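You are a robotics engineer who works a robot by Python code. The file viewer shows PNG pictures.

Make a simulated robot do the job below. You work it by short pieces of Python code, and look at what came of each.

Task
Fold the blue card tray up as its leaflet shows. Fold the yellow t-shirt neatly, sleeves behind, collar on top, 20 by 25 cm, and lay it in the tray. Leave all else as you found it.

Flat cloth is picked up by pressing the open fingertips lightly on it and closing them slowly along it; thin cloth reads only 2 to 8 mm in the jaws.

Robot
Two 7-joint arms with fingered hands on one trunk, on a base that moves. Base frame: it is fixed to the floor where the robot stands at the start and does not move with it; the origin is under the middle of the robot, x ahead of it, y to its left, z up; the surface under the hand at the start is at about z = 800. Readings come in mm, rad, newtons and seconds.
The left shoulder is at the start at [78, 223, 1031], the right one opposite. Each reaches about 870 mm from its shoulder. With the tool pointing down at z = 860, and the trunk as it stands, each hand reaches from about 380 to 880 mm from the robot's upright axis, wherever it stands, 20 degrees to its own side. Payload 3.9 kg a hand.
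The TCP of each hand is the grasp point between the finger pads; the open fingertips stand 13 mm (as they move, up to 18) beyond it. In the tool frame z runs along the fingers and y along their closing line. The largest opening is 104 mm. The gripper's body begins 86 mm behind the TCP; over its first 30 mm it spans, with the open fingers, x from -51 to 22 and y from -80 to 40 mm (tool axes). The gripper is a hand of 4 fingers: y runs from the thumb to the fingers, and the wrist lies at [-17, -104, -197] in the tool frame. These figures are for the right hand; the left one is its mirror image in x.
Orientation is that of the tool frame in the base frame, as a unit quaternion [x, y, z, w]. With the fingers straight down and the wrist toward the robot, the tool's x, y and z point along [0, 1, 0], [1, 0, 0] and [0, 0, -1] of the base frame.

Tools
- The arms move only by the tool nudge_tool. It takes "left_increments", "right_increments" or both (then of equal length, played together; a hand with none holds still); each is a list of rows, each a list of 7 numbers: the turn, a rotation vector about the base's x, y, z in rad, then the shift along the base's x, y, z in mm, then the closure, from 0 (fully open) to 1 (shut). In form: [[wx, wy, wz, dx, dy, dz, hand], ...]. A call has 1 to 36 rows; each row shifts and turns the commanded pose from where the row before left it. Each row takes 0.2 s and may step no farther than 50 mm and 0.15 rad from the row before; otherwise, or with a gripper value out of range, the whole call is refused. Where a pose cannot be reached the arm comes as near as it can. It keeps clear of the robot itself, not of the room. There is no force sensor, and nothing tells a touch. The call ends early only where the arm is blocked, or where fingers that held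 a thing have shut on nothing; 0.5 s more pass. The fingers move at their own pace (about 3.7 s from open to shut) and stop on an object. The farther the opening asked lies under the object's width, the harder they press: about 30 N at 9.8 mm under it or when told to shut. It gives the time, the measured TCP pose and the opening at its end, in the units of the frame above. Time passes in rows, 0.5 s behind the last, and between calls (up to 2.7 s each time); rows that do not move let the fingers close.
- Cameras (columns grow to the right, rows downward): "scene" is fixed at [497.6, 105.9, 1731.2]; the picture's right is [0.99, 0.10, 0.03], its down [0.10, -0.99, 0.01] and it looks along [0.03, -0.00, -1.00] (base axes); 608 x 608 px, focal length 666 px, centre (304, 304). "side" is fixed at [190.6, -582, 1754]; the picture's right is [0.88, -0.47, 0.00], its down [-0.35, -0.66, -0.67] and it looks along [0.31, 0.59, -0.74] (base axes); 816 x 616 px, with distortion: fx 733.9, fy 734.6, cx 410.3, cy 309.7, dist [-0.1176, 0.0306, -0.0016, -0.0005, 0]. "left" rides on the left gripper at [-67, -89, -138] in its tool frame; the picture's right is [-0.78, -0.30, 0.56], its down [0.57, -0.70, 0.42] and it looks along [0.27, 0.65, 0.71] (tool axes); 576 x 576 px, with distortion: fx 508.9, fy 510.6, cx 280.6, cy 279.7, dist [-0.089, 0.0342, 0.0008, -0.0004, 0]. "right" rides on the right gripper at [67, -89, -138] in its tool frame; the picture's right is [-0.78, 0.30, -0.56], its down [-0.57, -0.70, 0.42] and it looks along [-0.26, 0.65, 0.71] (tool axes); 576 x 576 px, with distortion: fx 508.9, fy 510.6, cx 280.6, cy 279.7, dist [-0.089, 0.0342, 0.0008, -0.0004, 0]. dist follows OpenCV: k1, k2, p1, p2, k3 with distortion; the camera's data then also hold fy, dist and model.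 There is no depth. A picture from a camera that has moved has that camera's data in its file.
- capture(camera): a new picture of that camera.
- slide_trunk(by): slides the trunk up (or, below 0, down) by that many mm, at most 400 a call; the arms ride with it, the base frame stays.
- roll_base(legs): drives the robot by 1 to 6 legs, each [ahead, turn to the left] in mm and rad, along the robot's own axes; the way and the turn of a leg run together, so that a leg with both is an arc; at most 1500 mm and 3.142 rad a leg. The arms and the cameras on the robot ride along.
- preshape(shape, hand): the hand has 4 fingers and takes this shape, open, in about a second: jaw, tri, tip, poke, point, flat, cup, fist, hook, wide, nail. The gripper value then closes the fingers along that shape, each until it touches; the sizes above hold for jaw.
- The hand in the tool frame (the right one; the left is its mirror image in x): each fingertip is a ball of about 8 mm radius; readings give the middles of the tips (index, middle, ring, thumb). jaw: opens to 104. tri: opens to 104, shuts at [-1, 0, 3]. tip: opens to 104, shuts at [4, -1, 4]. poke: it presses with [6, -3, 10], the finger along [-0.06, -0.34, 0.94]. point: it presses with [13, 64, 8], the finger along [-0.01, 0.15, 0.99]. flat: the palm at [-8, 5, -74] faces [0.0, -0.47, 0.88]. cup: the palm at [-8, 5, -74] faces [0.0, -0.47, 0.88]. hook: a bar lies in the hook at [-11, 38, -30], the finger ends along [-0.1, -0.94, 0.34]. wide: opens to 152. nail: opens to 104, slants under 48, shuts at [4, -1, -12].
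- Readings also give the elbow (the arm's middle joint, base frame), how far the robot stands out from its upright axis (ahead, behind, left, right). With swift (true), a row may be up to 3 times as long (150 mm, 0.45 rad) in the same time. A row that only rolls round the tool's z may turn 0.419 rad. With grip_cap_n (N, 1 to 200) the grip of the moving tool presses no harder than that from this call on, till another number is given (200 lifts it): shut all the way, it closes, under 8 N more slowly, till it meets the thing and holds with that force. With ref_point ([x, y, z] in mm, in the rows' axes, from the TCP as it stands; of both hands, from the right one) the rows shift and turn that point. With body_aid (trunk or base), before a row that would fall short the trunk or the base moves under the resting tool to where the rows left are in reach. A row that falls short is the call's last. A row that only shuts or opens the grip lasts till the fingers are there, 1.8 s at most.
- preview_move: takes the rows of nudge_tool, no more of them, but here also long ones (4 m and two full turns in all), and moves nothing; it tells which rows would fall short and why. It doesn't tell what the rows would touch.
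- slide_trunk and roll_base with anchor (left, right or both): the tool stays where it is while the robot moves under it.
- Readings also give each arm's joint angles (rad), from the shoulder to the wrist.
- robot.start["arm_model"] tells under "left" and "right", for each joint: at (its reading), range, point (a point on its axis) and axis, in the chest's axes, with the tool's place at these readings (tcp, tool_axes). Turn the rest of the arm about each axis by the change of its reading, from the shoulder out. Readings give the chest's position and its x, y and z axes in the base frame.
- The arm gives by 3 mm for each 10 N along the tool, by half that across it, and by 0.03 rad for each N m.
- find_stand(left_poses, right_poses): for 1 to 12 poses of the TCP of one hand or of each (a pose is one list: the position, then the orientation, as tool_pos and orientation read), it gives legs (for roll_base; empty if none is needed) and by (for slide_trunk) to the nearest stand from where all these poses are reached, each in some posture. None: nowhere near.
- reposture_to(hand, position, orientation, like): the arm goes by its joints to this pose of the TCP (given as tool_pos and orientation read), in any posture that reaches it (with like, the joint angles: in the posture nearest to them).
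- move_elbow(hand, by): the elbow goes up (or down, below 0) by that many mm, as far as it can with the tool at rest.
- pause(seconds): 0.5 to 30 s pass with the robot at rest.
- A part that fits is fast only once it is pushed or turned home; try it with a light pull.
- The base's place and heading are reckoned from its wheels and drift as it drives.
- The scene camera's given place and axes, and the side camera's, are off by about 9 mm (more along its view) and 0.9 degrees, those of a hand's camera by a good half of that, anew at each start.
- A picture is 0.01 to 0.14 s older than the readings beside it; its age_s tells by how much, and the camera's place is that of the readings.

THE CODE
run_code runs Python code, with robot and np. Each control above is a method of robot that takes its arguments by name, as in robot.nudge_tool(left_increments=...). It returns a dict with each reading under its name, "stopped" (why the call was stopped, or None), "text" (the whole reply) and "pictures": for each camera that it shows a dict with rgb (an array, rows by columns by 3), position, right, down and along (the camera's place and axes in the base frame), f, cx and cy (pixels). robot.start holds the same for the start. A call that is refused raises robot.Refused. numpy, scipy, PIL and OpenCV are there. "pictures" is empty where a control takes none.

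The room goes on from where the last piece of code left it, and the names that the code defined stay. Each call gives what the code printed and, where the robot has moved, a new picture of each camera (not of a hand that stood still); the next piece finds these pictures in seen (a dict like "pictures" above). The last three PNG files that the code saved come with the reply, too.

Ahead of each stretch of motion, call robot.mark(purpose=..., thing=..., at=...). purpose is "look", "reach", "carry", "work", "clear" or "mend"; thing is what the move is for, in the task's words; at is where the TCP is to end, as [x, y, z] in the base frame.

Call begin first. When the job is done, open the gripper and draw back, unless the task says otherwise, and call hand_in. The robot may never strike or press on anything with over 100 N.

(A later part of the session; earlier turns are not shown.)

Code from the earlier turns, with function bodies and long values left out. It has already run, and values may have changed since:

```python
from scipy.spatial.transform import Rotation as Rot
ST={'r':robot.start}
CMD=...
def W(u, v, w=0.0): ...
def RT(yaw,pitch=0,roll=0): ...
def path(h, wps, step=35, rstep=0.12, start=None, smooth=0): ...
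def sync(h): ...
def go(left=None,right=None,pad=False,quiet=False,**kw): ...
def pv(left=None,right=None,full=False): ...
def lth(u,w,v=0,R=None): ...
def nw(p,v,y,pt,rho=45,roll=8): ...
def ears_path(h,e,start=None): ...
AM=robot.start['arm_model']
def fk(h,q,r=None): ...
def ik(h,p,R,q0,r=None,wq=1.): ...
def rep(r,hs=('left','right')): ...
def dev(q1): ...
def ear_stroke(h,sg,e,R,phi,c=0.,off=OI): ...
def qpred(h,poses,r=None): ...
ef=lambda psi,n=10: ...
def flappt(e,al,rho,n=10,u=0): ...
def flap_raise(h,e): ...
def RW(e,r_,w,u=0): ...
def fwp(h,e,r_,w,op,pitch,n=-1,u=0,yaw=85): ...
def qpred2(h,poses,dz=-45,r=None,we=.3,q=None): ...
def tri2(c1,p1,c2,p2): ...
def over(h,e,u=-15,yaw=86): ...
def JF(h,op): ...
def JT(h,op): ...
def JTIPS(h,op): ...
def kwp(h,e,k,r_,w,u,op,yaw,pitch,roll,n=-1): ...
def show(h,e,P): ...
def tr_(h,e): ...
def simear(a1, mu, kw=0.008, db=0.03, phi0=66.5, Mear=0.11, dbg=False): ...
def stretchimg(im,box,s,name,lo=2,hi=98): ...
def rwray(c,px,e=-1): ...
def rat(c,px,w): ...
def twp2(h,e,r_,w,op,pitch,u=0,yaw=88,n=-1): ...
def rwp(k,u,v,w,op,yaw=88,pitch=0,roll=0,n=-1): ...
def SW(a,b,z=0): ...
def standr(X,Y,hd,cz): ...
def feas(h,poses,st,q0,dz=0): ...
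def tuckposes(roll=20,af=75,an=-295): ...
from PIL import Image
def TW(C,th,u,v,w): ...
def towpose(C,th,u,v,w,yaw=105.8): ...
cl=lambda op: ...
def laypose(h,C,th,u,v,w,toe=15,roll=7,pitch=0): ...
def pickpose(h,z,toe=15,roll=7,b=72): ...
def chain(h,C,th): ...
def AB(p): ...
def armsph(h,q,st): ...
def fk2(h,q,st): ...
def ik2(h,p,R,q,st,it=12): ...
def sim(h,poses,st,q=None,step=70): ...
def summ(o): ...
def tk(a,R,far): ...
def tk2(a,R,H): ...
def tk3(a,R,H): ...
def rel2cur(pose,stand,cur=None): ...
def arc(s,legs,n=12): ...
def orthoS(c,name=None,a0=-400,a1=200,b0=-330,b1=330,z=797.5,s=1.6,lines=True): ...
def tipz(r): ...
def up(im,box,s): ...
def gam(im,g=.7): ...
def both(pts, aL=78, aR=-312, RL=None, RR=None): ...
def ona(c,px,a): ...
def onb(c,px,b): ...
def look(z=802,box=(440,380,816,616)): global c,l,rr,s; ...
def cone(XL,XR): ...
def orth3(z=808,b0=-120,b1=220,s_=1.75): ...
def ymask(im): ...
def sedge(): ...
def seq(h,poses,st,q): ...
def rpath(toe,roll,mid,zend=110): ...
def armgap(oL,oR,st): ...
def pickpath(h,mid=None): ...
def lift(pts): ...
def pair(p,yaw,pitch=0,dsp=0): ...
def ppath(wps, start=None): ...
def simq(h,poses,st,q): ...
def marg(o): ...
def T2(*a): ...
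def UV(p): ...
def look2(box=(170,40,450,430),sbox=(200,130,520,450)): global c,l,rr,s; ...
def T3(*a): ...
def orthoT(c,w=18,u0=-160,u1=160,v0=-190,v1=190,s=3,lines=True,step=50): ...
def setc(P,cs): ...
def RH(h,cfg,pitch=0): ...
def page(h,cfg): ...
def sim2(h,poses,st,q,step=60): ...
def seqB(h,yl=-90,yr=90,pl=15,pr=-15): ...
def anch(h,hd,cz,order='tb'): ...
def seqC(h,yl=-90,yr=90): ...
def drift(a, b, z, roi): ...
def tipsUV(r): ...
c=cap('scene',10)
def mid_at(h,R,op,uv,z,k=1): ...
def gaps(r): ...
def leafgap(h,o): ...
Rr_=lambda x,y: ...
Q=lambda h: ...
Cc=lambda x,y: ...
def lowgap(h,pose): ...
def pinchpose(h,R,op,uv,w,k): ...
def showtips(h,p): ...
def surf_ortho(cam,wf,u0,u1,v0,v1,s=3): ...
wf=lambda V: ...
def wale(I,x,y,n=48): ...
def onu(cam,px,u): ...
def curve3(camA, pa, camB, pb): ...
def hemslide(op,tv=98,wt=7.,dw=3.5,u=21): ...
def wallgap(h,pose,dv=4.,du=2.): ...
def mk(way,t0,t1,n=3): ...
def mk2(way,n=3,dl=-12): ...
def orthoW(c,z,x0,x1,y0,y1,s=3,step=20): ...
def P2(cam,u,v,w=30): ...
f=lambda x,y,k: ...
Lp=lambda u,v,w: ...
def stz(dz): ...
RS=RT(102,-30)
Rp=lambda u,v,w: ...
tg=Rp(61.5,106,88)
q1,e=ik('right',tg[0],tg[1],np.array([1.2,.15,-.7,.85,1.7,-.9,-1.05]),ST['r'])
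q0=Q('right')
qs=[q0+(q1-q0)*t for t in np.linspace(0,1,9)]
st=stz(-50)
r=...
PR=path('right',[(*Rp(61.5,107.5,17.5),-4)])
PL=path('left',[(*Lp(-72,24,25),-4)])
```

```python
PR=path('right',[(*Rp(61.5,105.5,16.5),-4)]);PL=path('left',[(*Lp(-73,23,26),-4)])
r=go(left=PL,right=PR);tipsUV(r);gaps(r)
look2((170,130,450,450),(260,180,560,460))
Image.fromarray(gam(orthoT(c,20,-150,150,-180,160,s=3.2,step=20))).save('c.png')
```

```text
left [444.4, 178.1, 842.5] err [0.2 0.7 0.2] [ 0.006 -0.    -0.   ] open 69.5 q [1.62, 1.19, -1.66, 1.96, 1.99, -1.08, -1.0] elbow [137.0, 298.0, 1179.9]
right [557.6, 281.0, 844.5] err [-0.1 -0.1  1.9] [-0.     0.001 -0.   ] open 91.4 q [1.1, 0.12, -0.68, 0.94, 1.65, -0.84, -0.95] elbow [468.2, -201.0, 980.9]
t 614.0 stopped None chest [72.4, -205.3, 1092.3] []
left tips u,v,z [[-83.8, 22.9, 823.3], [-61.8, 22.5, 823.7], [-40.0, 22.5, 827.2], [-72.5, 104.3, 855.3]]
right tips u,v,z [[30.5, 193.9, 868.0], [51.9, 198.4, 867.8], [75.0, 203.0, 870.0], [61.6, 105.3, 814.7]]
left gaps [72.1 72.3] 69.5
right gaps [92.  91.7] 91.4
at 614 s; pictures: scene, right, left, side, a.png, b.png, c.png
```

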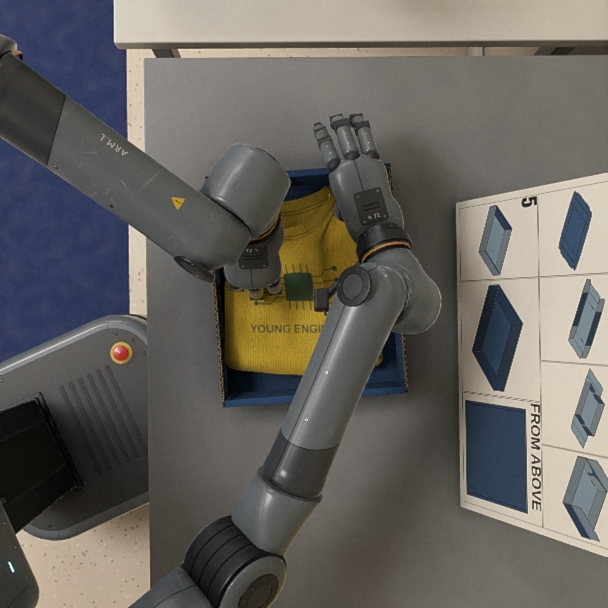

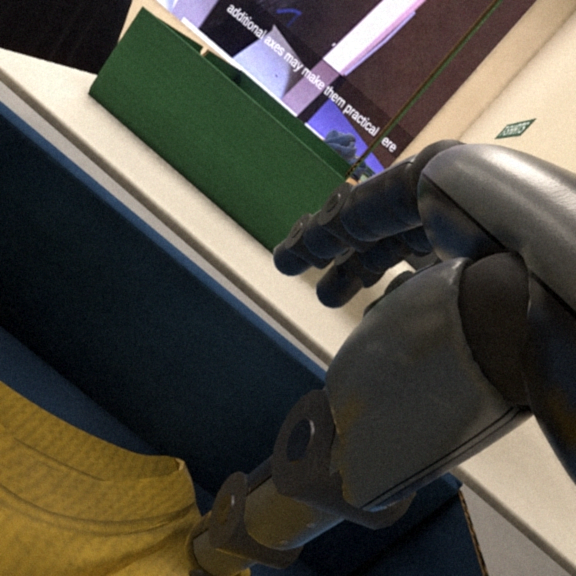

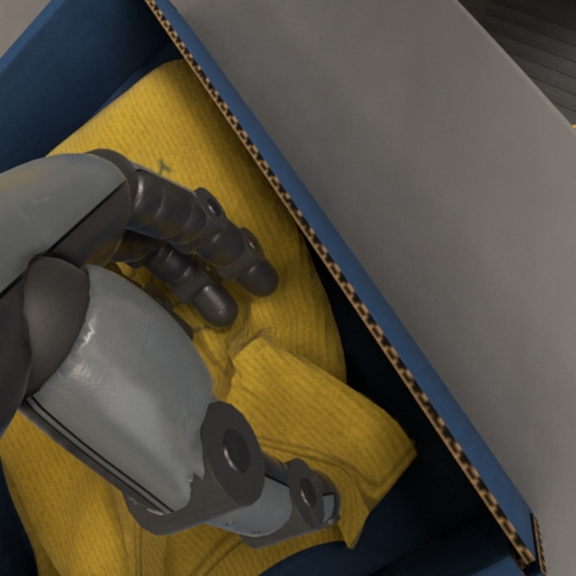

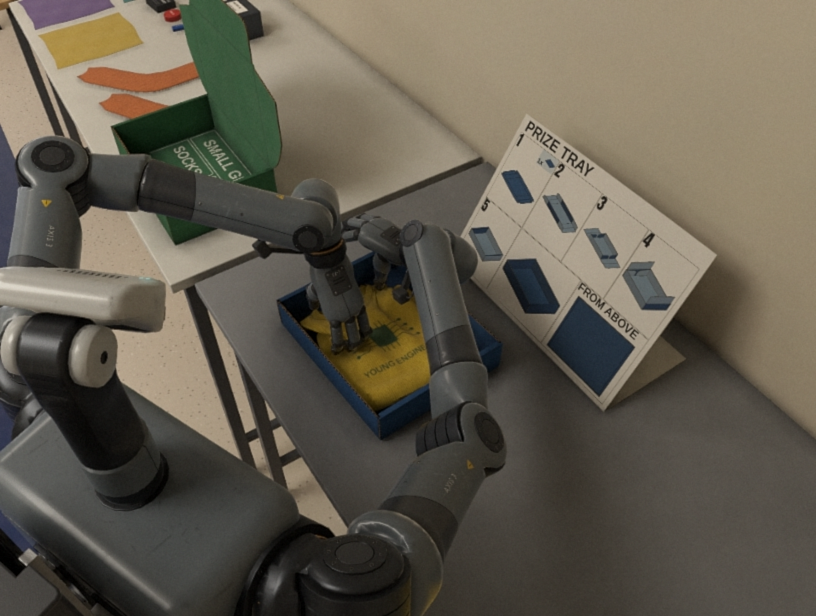

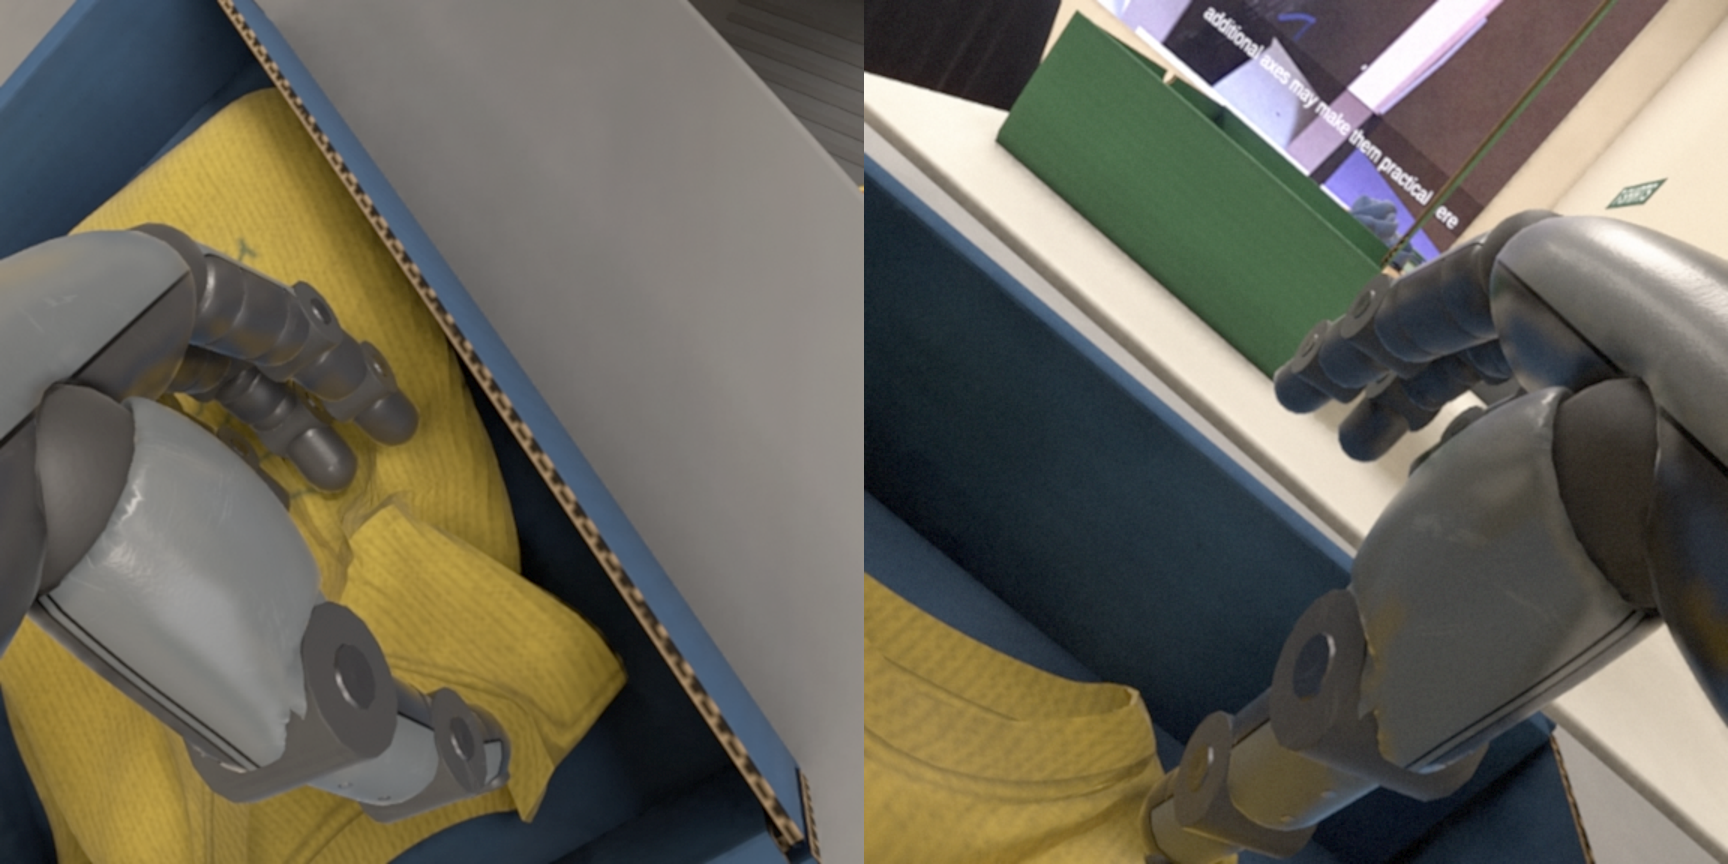

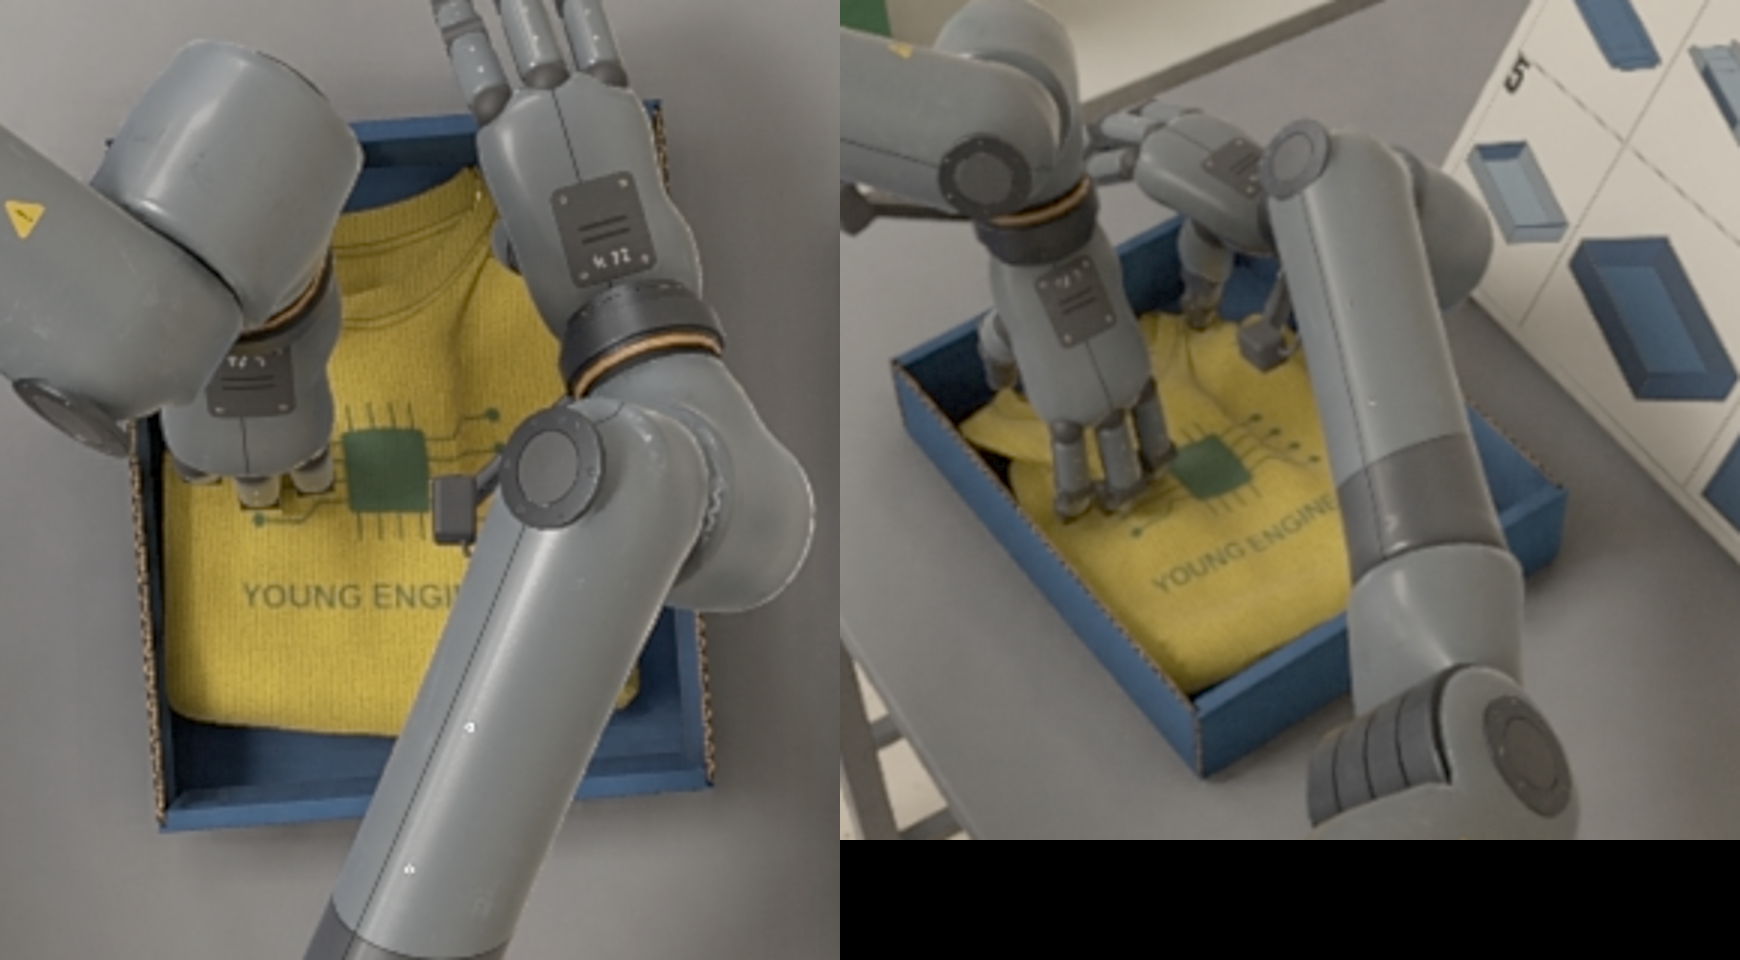

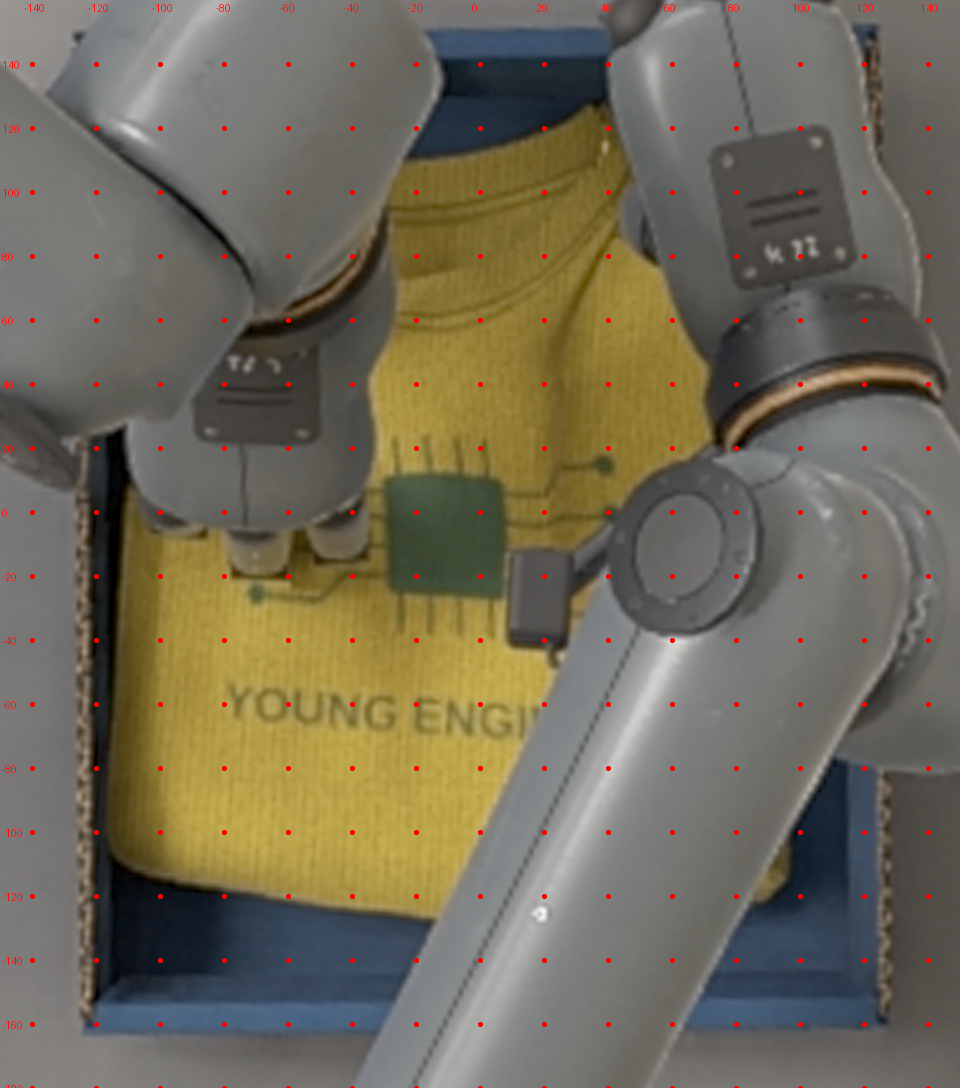

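```python
robot.mark(purpose='work',thing='yellow t-shirt',at=Rp(81,105.5,13)[0].round(0).tolist())
PR=path('right',[(*Rp(62,105.5,13),-2),(*Rp(81,105.5,13),-5)]);PL=path('left',[(*Lp(-73,23,23),-2),(*Lp(-72,22,23),-5)])
r=go(left=PL,right=PR);tipsUV(r)
look2((170,130,450,450),(260,180,560,460))
Image.fromarray(gam(orthoT(c,20,-150,150,-180,160,s=3.2,step=20))).save('c.png')
```

```text
left [445.1, 177.4, 838.5] err [-0.2  0.8 -0.8] [ 0.004 -0.    -0.   ] open 69.7 q [1.61, 1.18, -1.66, 1.95, 1.98, -1.08, -1.01] elbow [138.8, 298.0, 1178.0]
right [575.4, 284.3, 841.6] err [-1.7  0.6  2.5] [-0.002 -0.001 -0.003] open 94.1 q [1.18, 0.07, -0.62, 0.75, 1.69, -0.89, -1.07] elbow [463.2, -181.1, 998.8]
t 617.0 stopped None chest [71.9, -204.9, 1092.1] []
left tips u,v,z [[-83.2, 22.1, 819.4], [-61.2, 21.7, 819.8], [-39.5, 21.8, 822.9], [-71.9, 103.5, 851.2]]
right tips u,v,z [[48.7, 195.0, 865.0], [70.1, 199.5, 864.8], [93.2, 203.9, 867.0], [81.0, 102.7, 812.1]]
at 617 s; pictures: scene, right, left, side, a.png, b.png, c.png
```

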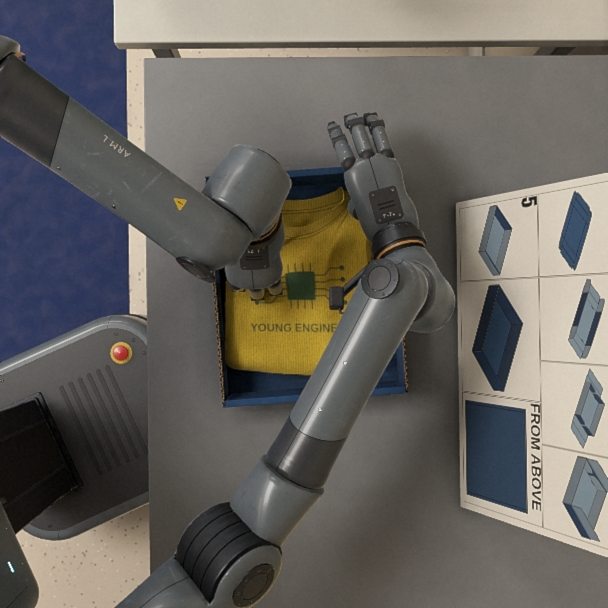

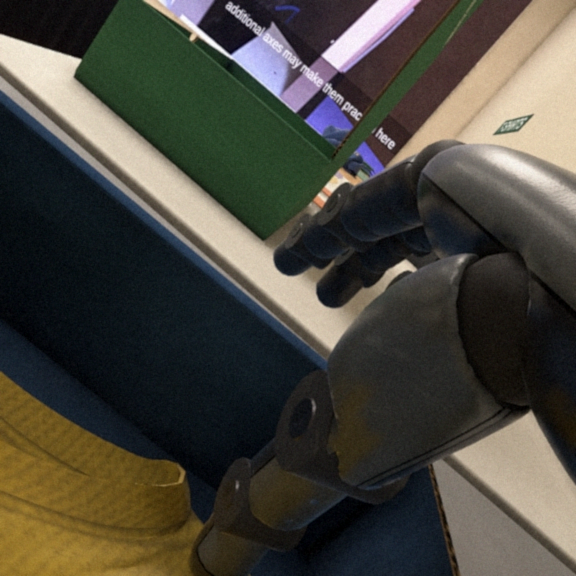

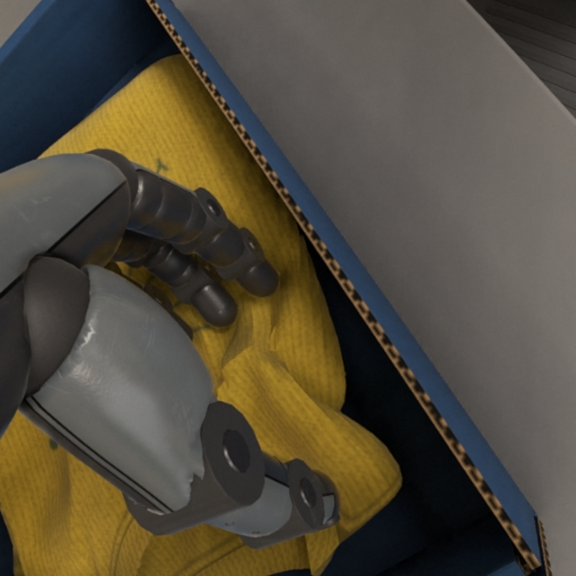

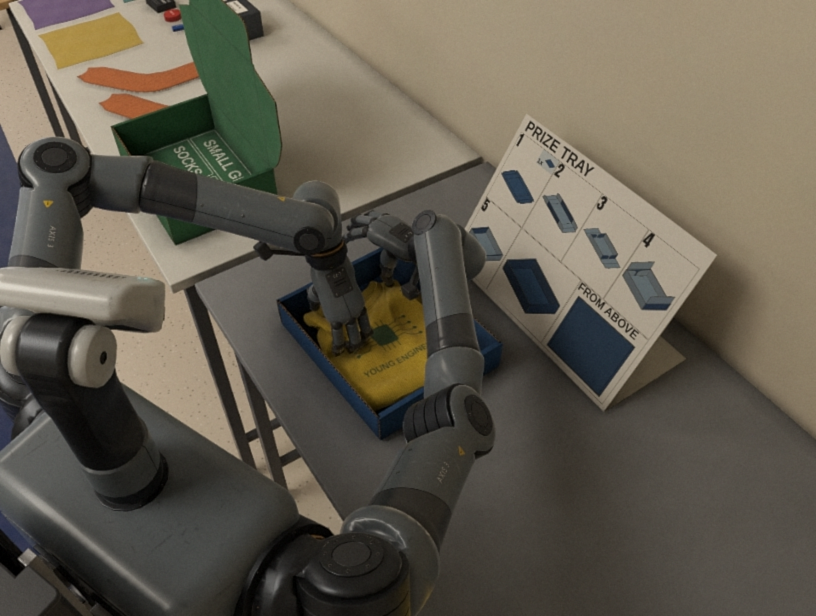

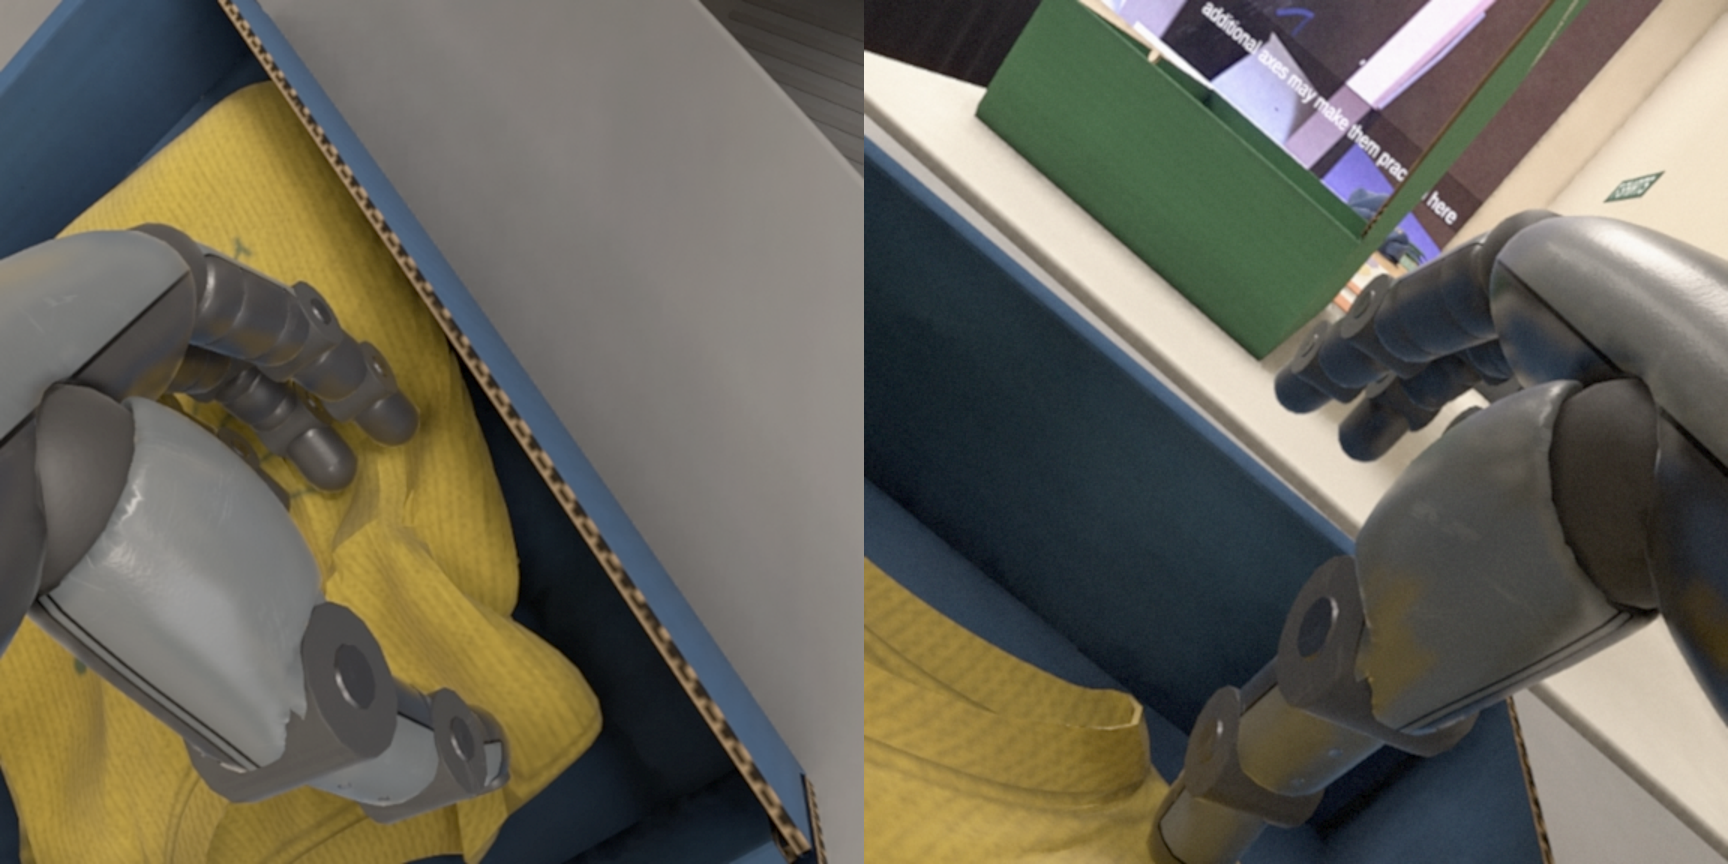

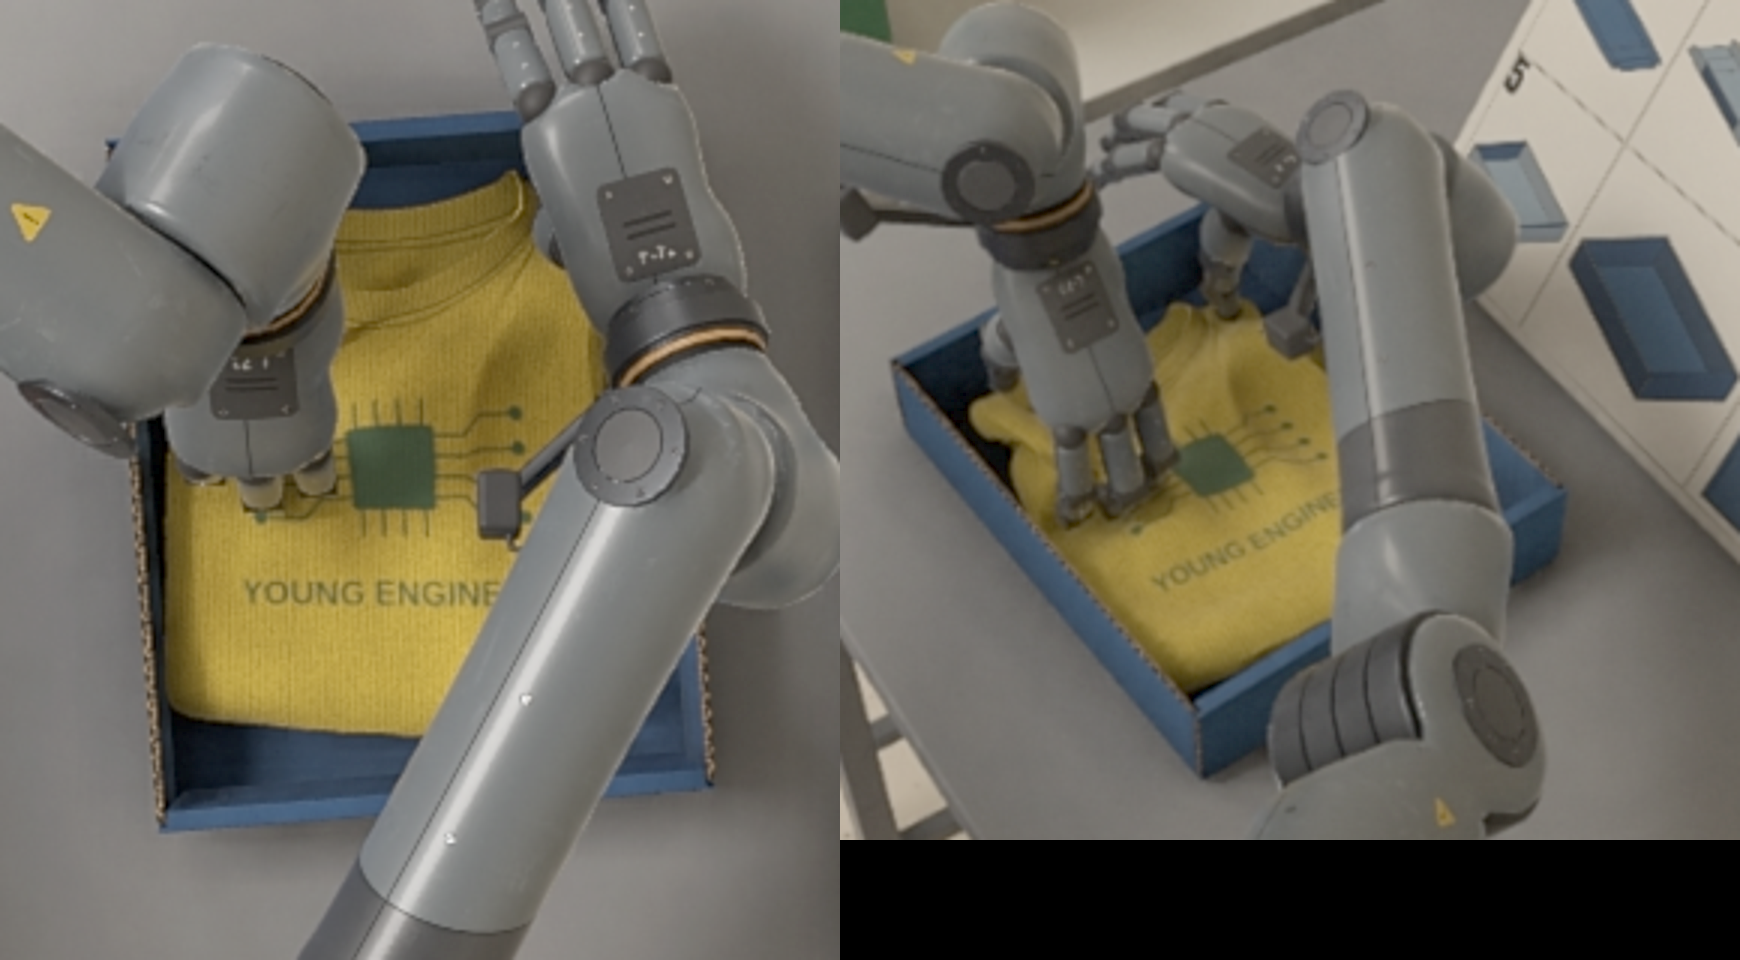

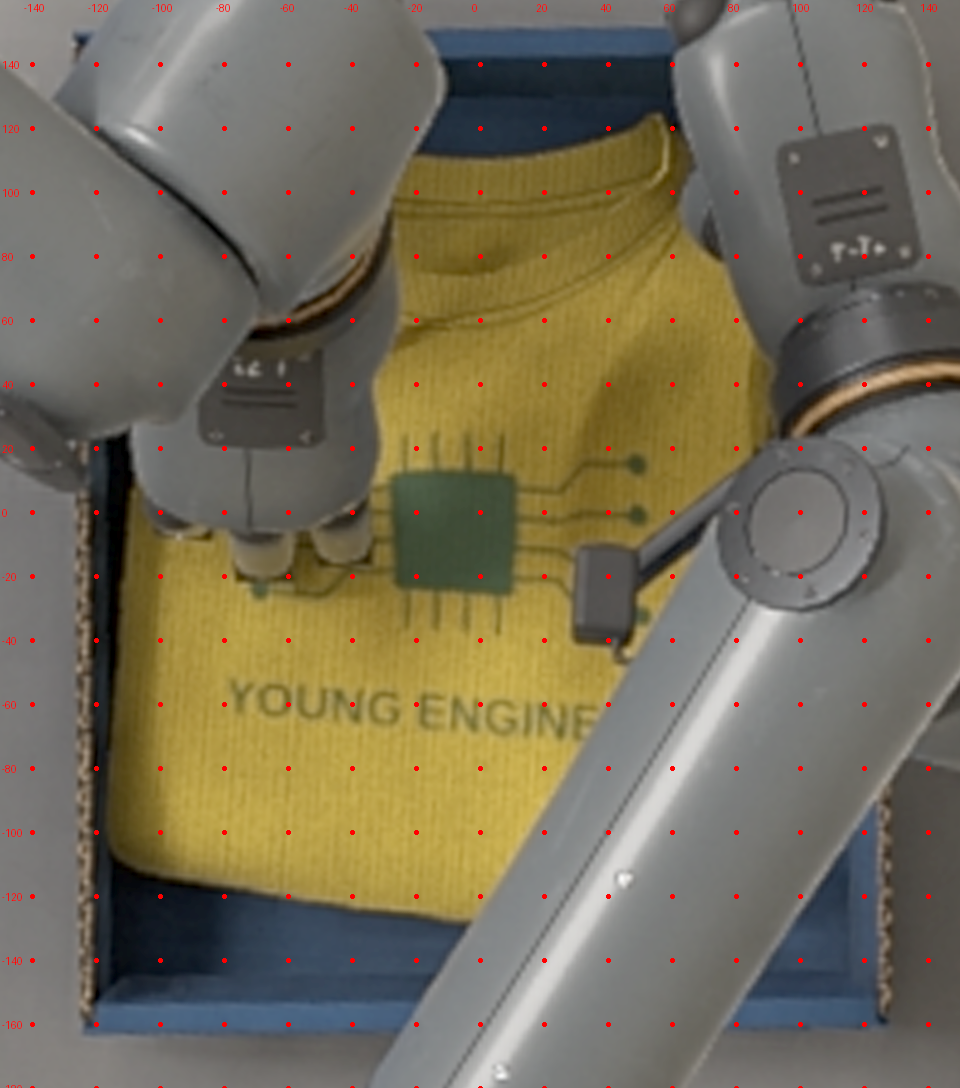

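```python
tipsUV(ST['r']);print(UV(CMD['left'][0]).round(1),UV(CMD['right'][0]).round(1),np.round(Q('right'),2))
Lw=[(*Lp(-72,22,55),-3),(*Lp(-85,25,115),-2),(W(-235,110,185),RT(-90,10),cl(90),-5)]
Rw=[(*Rp(81,104,45),-3),(*Rp(76,90,110),-2),(W(20,-280,200),RT(100,-15),cl(92),-10)]
PL=path('left',Lw,smooth=1);PR=path('right',Rw,smooth=1)
n=max(len(PL),len(PR));PLp=PL+[PL[-1]]*(n-len(PL));PRp=PR+[PR[-1]]*(n-len(PR))
oL=simq('left',PLp,ST['r'],Q('left'));oR=simq('right',PRp,ST['r'],Q('right'))
print(oL[2::4].round(2));print(oR[2::4].round(2));print(armgap(oL,oR,ST['r']),leafgap('right',oR))
print([min(wallgap('left',p)) for p in PLp],[min(wallgap('right',p)) for p in PRp])
t=pv(left=PLp,right=PRp)
```

```text
left tips u,v,z [[-83.2, 22.1, 819.4], [-61.2, 21.7, 819.8], [-39.5, 21.8, 822.9], [-71.9, 103.5, 851.2]]
right tips u,v,z [[48.7, 195.0, 865.0], [70.1, 199.5, 864.8], [93.2, 203.9, 867.0], [81.0, 102.7, 812.1]]
[-72.8  60.1  41.9] [ 71.7 149.2  41.7] [ 1.18  0.07 -0.62  0.75  1.69 -0.89 -1.07]
[[ 1.66  1.22 -1.62  1.96  2.04 -1.14 -1.    0.  ]
 [ 1.75  1.54 -1.54  2.15  2.23 -1.28 -1.07  0.  ]
 [ 1.78  1.9  -1.51  2.31  2.42 -1.41 -1.23  0.  ]
 [ 1.78  1.9  -1.51  2.31  2.42 -1.41 -1.23  0.  ]]
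[[ 1.18  0.13 -0.64  0.87  1.67 -0.9  -0.96  0.  ]
 [ 1.02  0.47 -0.64  1.48  1.59 -0.99 -0.58  0.  ]
 [ 0.77  0.87 -0.42  1.94  1.72 -1.16 -0.47  0.  ]
 [ 0.4   1.18  0.05  2.12  2.01 -1.37 -0.57  0.  ]]
[47, 47, 49, 55, 73, 109, 129, 155, 188, 229, 244, 265, 289, 298, 298] [102, 107, 115, 130, 145, 157, 165, 174, 183, 191, 200, 208, 216, 220, 225]
[21, 22, 21, 26, 42, 57, 68, 82, 103, 128, 128, 128, 128, 128, 128] [25, 26, 28, 34, 51, 64, 73, 82, 91, 79, 85, 105, 131, 139, 156]
every row is in reach
left fingertips at the last pose, as now bent (base frame): [[272.0, 163.0, 970.0], [294.0, 165.0, 970.0], [316.0, 167.0, 974.0], [272.0, 249.0, 987.0]]
right fingertips at the last pose, as now bent (base frame): [[554.0, -101.0, 1006.0], [576.0, -94.0, 1006.0], [598.0, -88.0, 1009.0], [599.0, -200.0, 981.0]]
at 617 s; pictures: scene, side
```

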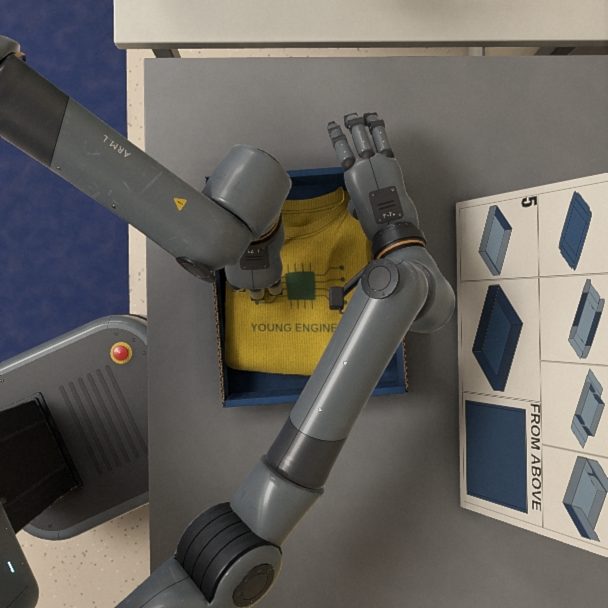

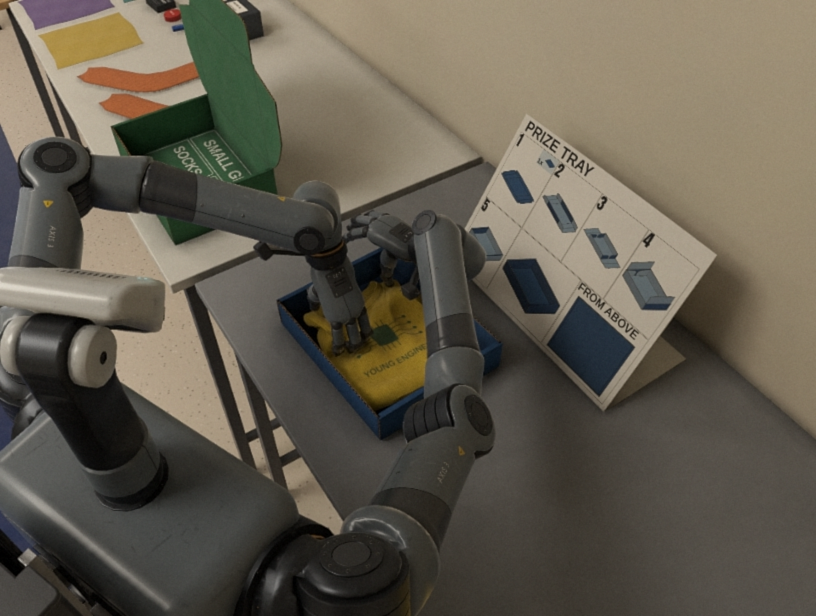

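```python
ez=[round(float((lambda A:(A[A[:,1]<-260,2]-A[A[:,1]<-260,3]).min() if (A[:,1]<-260).any() else 2000)(armsph('right',q[:7],ST['r'])))) for q in oR];print(ez)
if min(ez)>850:
    robot.mark(purpose='clear',thing='yellow t-shirt',at=PRp[-1][0].round(0).tolist())
    r=go(left=PLp,right=PRp)
    look2((170,130,450,450),(260,180,560,460))
    Image.fromarray(gam(orthoT(c,20,-150,150,-180,160,s=3.4,step=20))).save('c.png')
```

```text
[997, 997, 998, 980, 979, 955, 928, 924, 923, 925, 928, 933, 939, 945, 949]
left [277.6, 204.9, 982.6] err [-0.4 -0.1  0.2] [ 0.006 -0.001 -0.004] open 90.9 q [1.74, 1.91, -1.46, 2.32, 2.42, -1.4, -1.23] elbow [-65.9, 278.9, 1208.0]
right [580.9, -148.1, 996.6] err [-0.6  0.5 -0.8] [ 0.002 -0.002  0.003] open 91.1 q [0.39, 1.24, 0.02, 2.13, 2.06, -1.31, -0.6] elbow [455.2, -554.9, 1024.9]
t 621.4 stopped None chest [72.9, -204.7, 1093.1] []
at 621 s; pictures: scene, right, left, side, a.png, b.png, c.png
```

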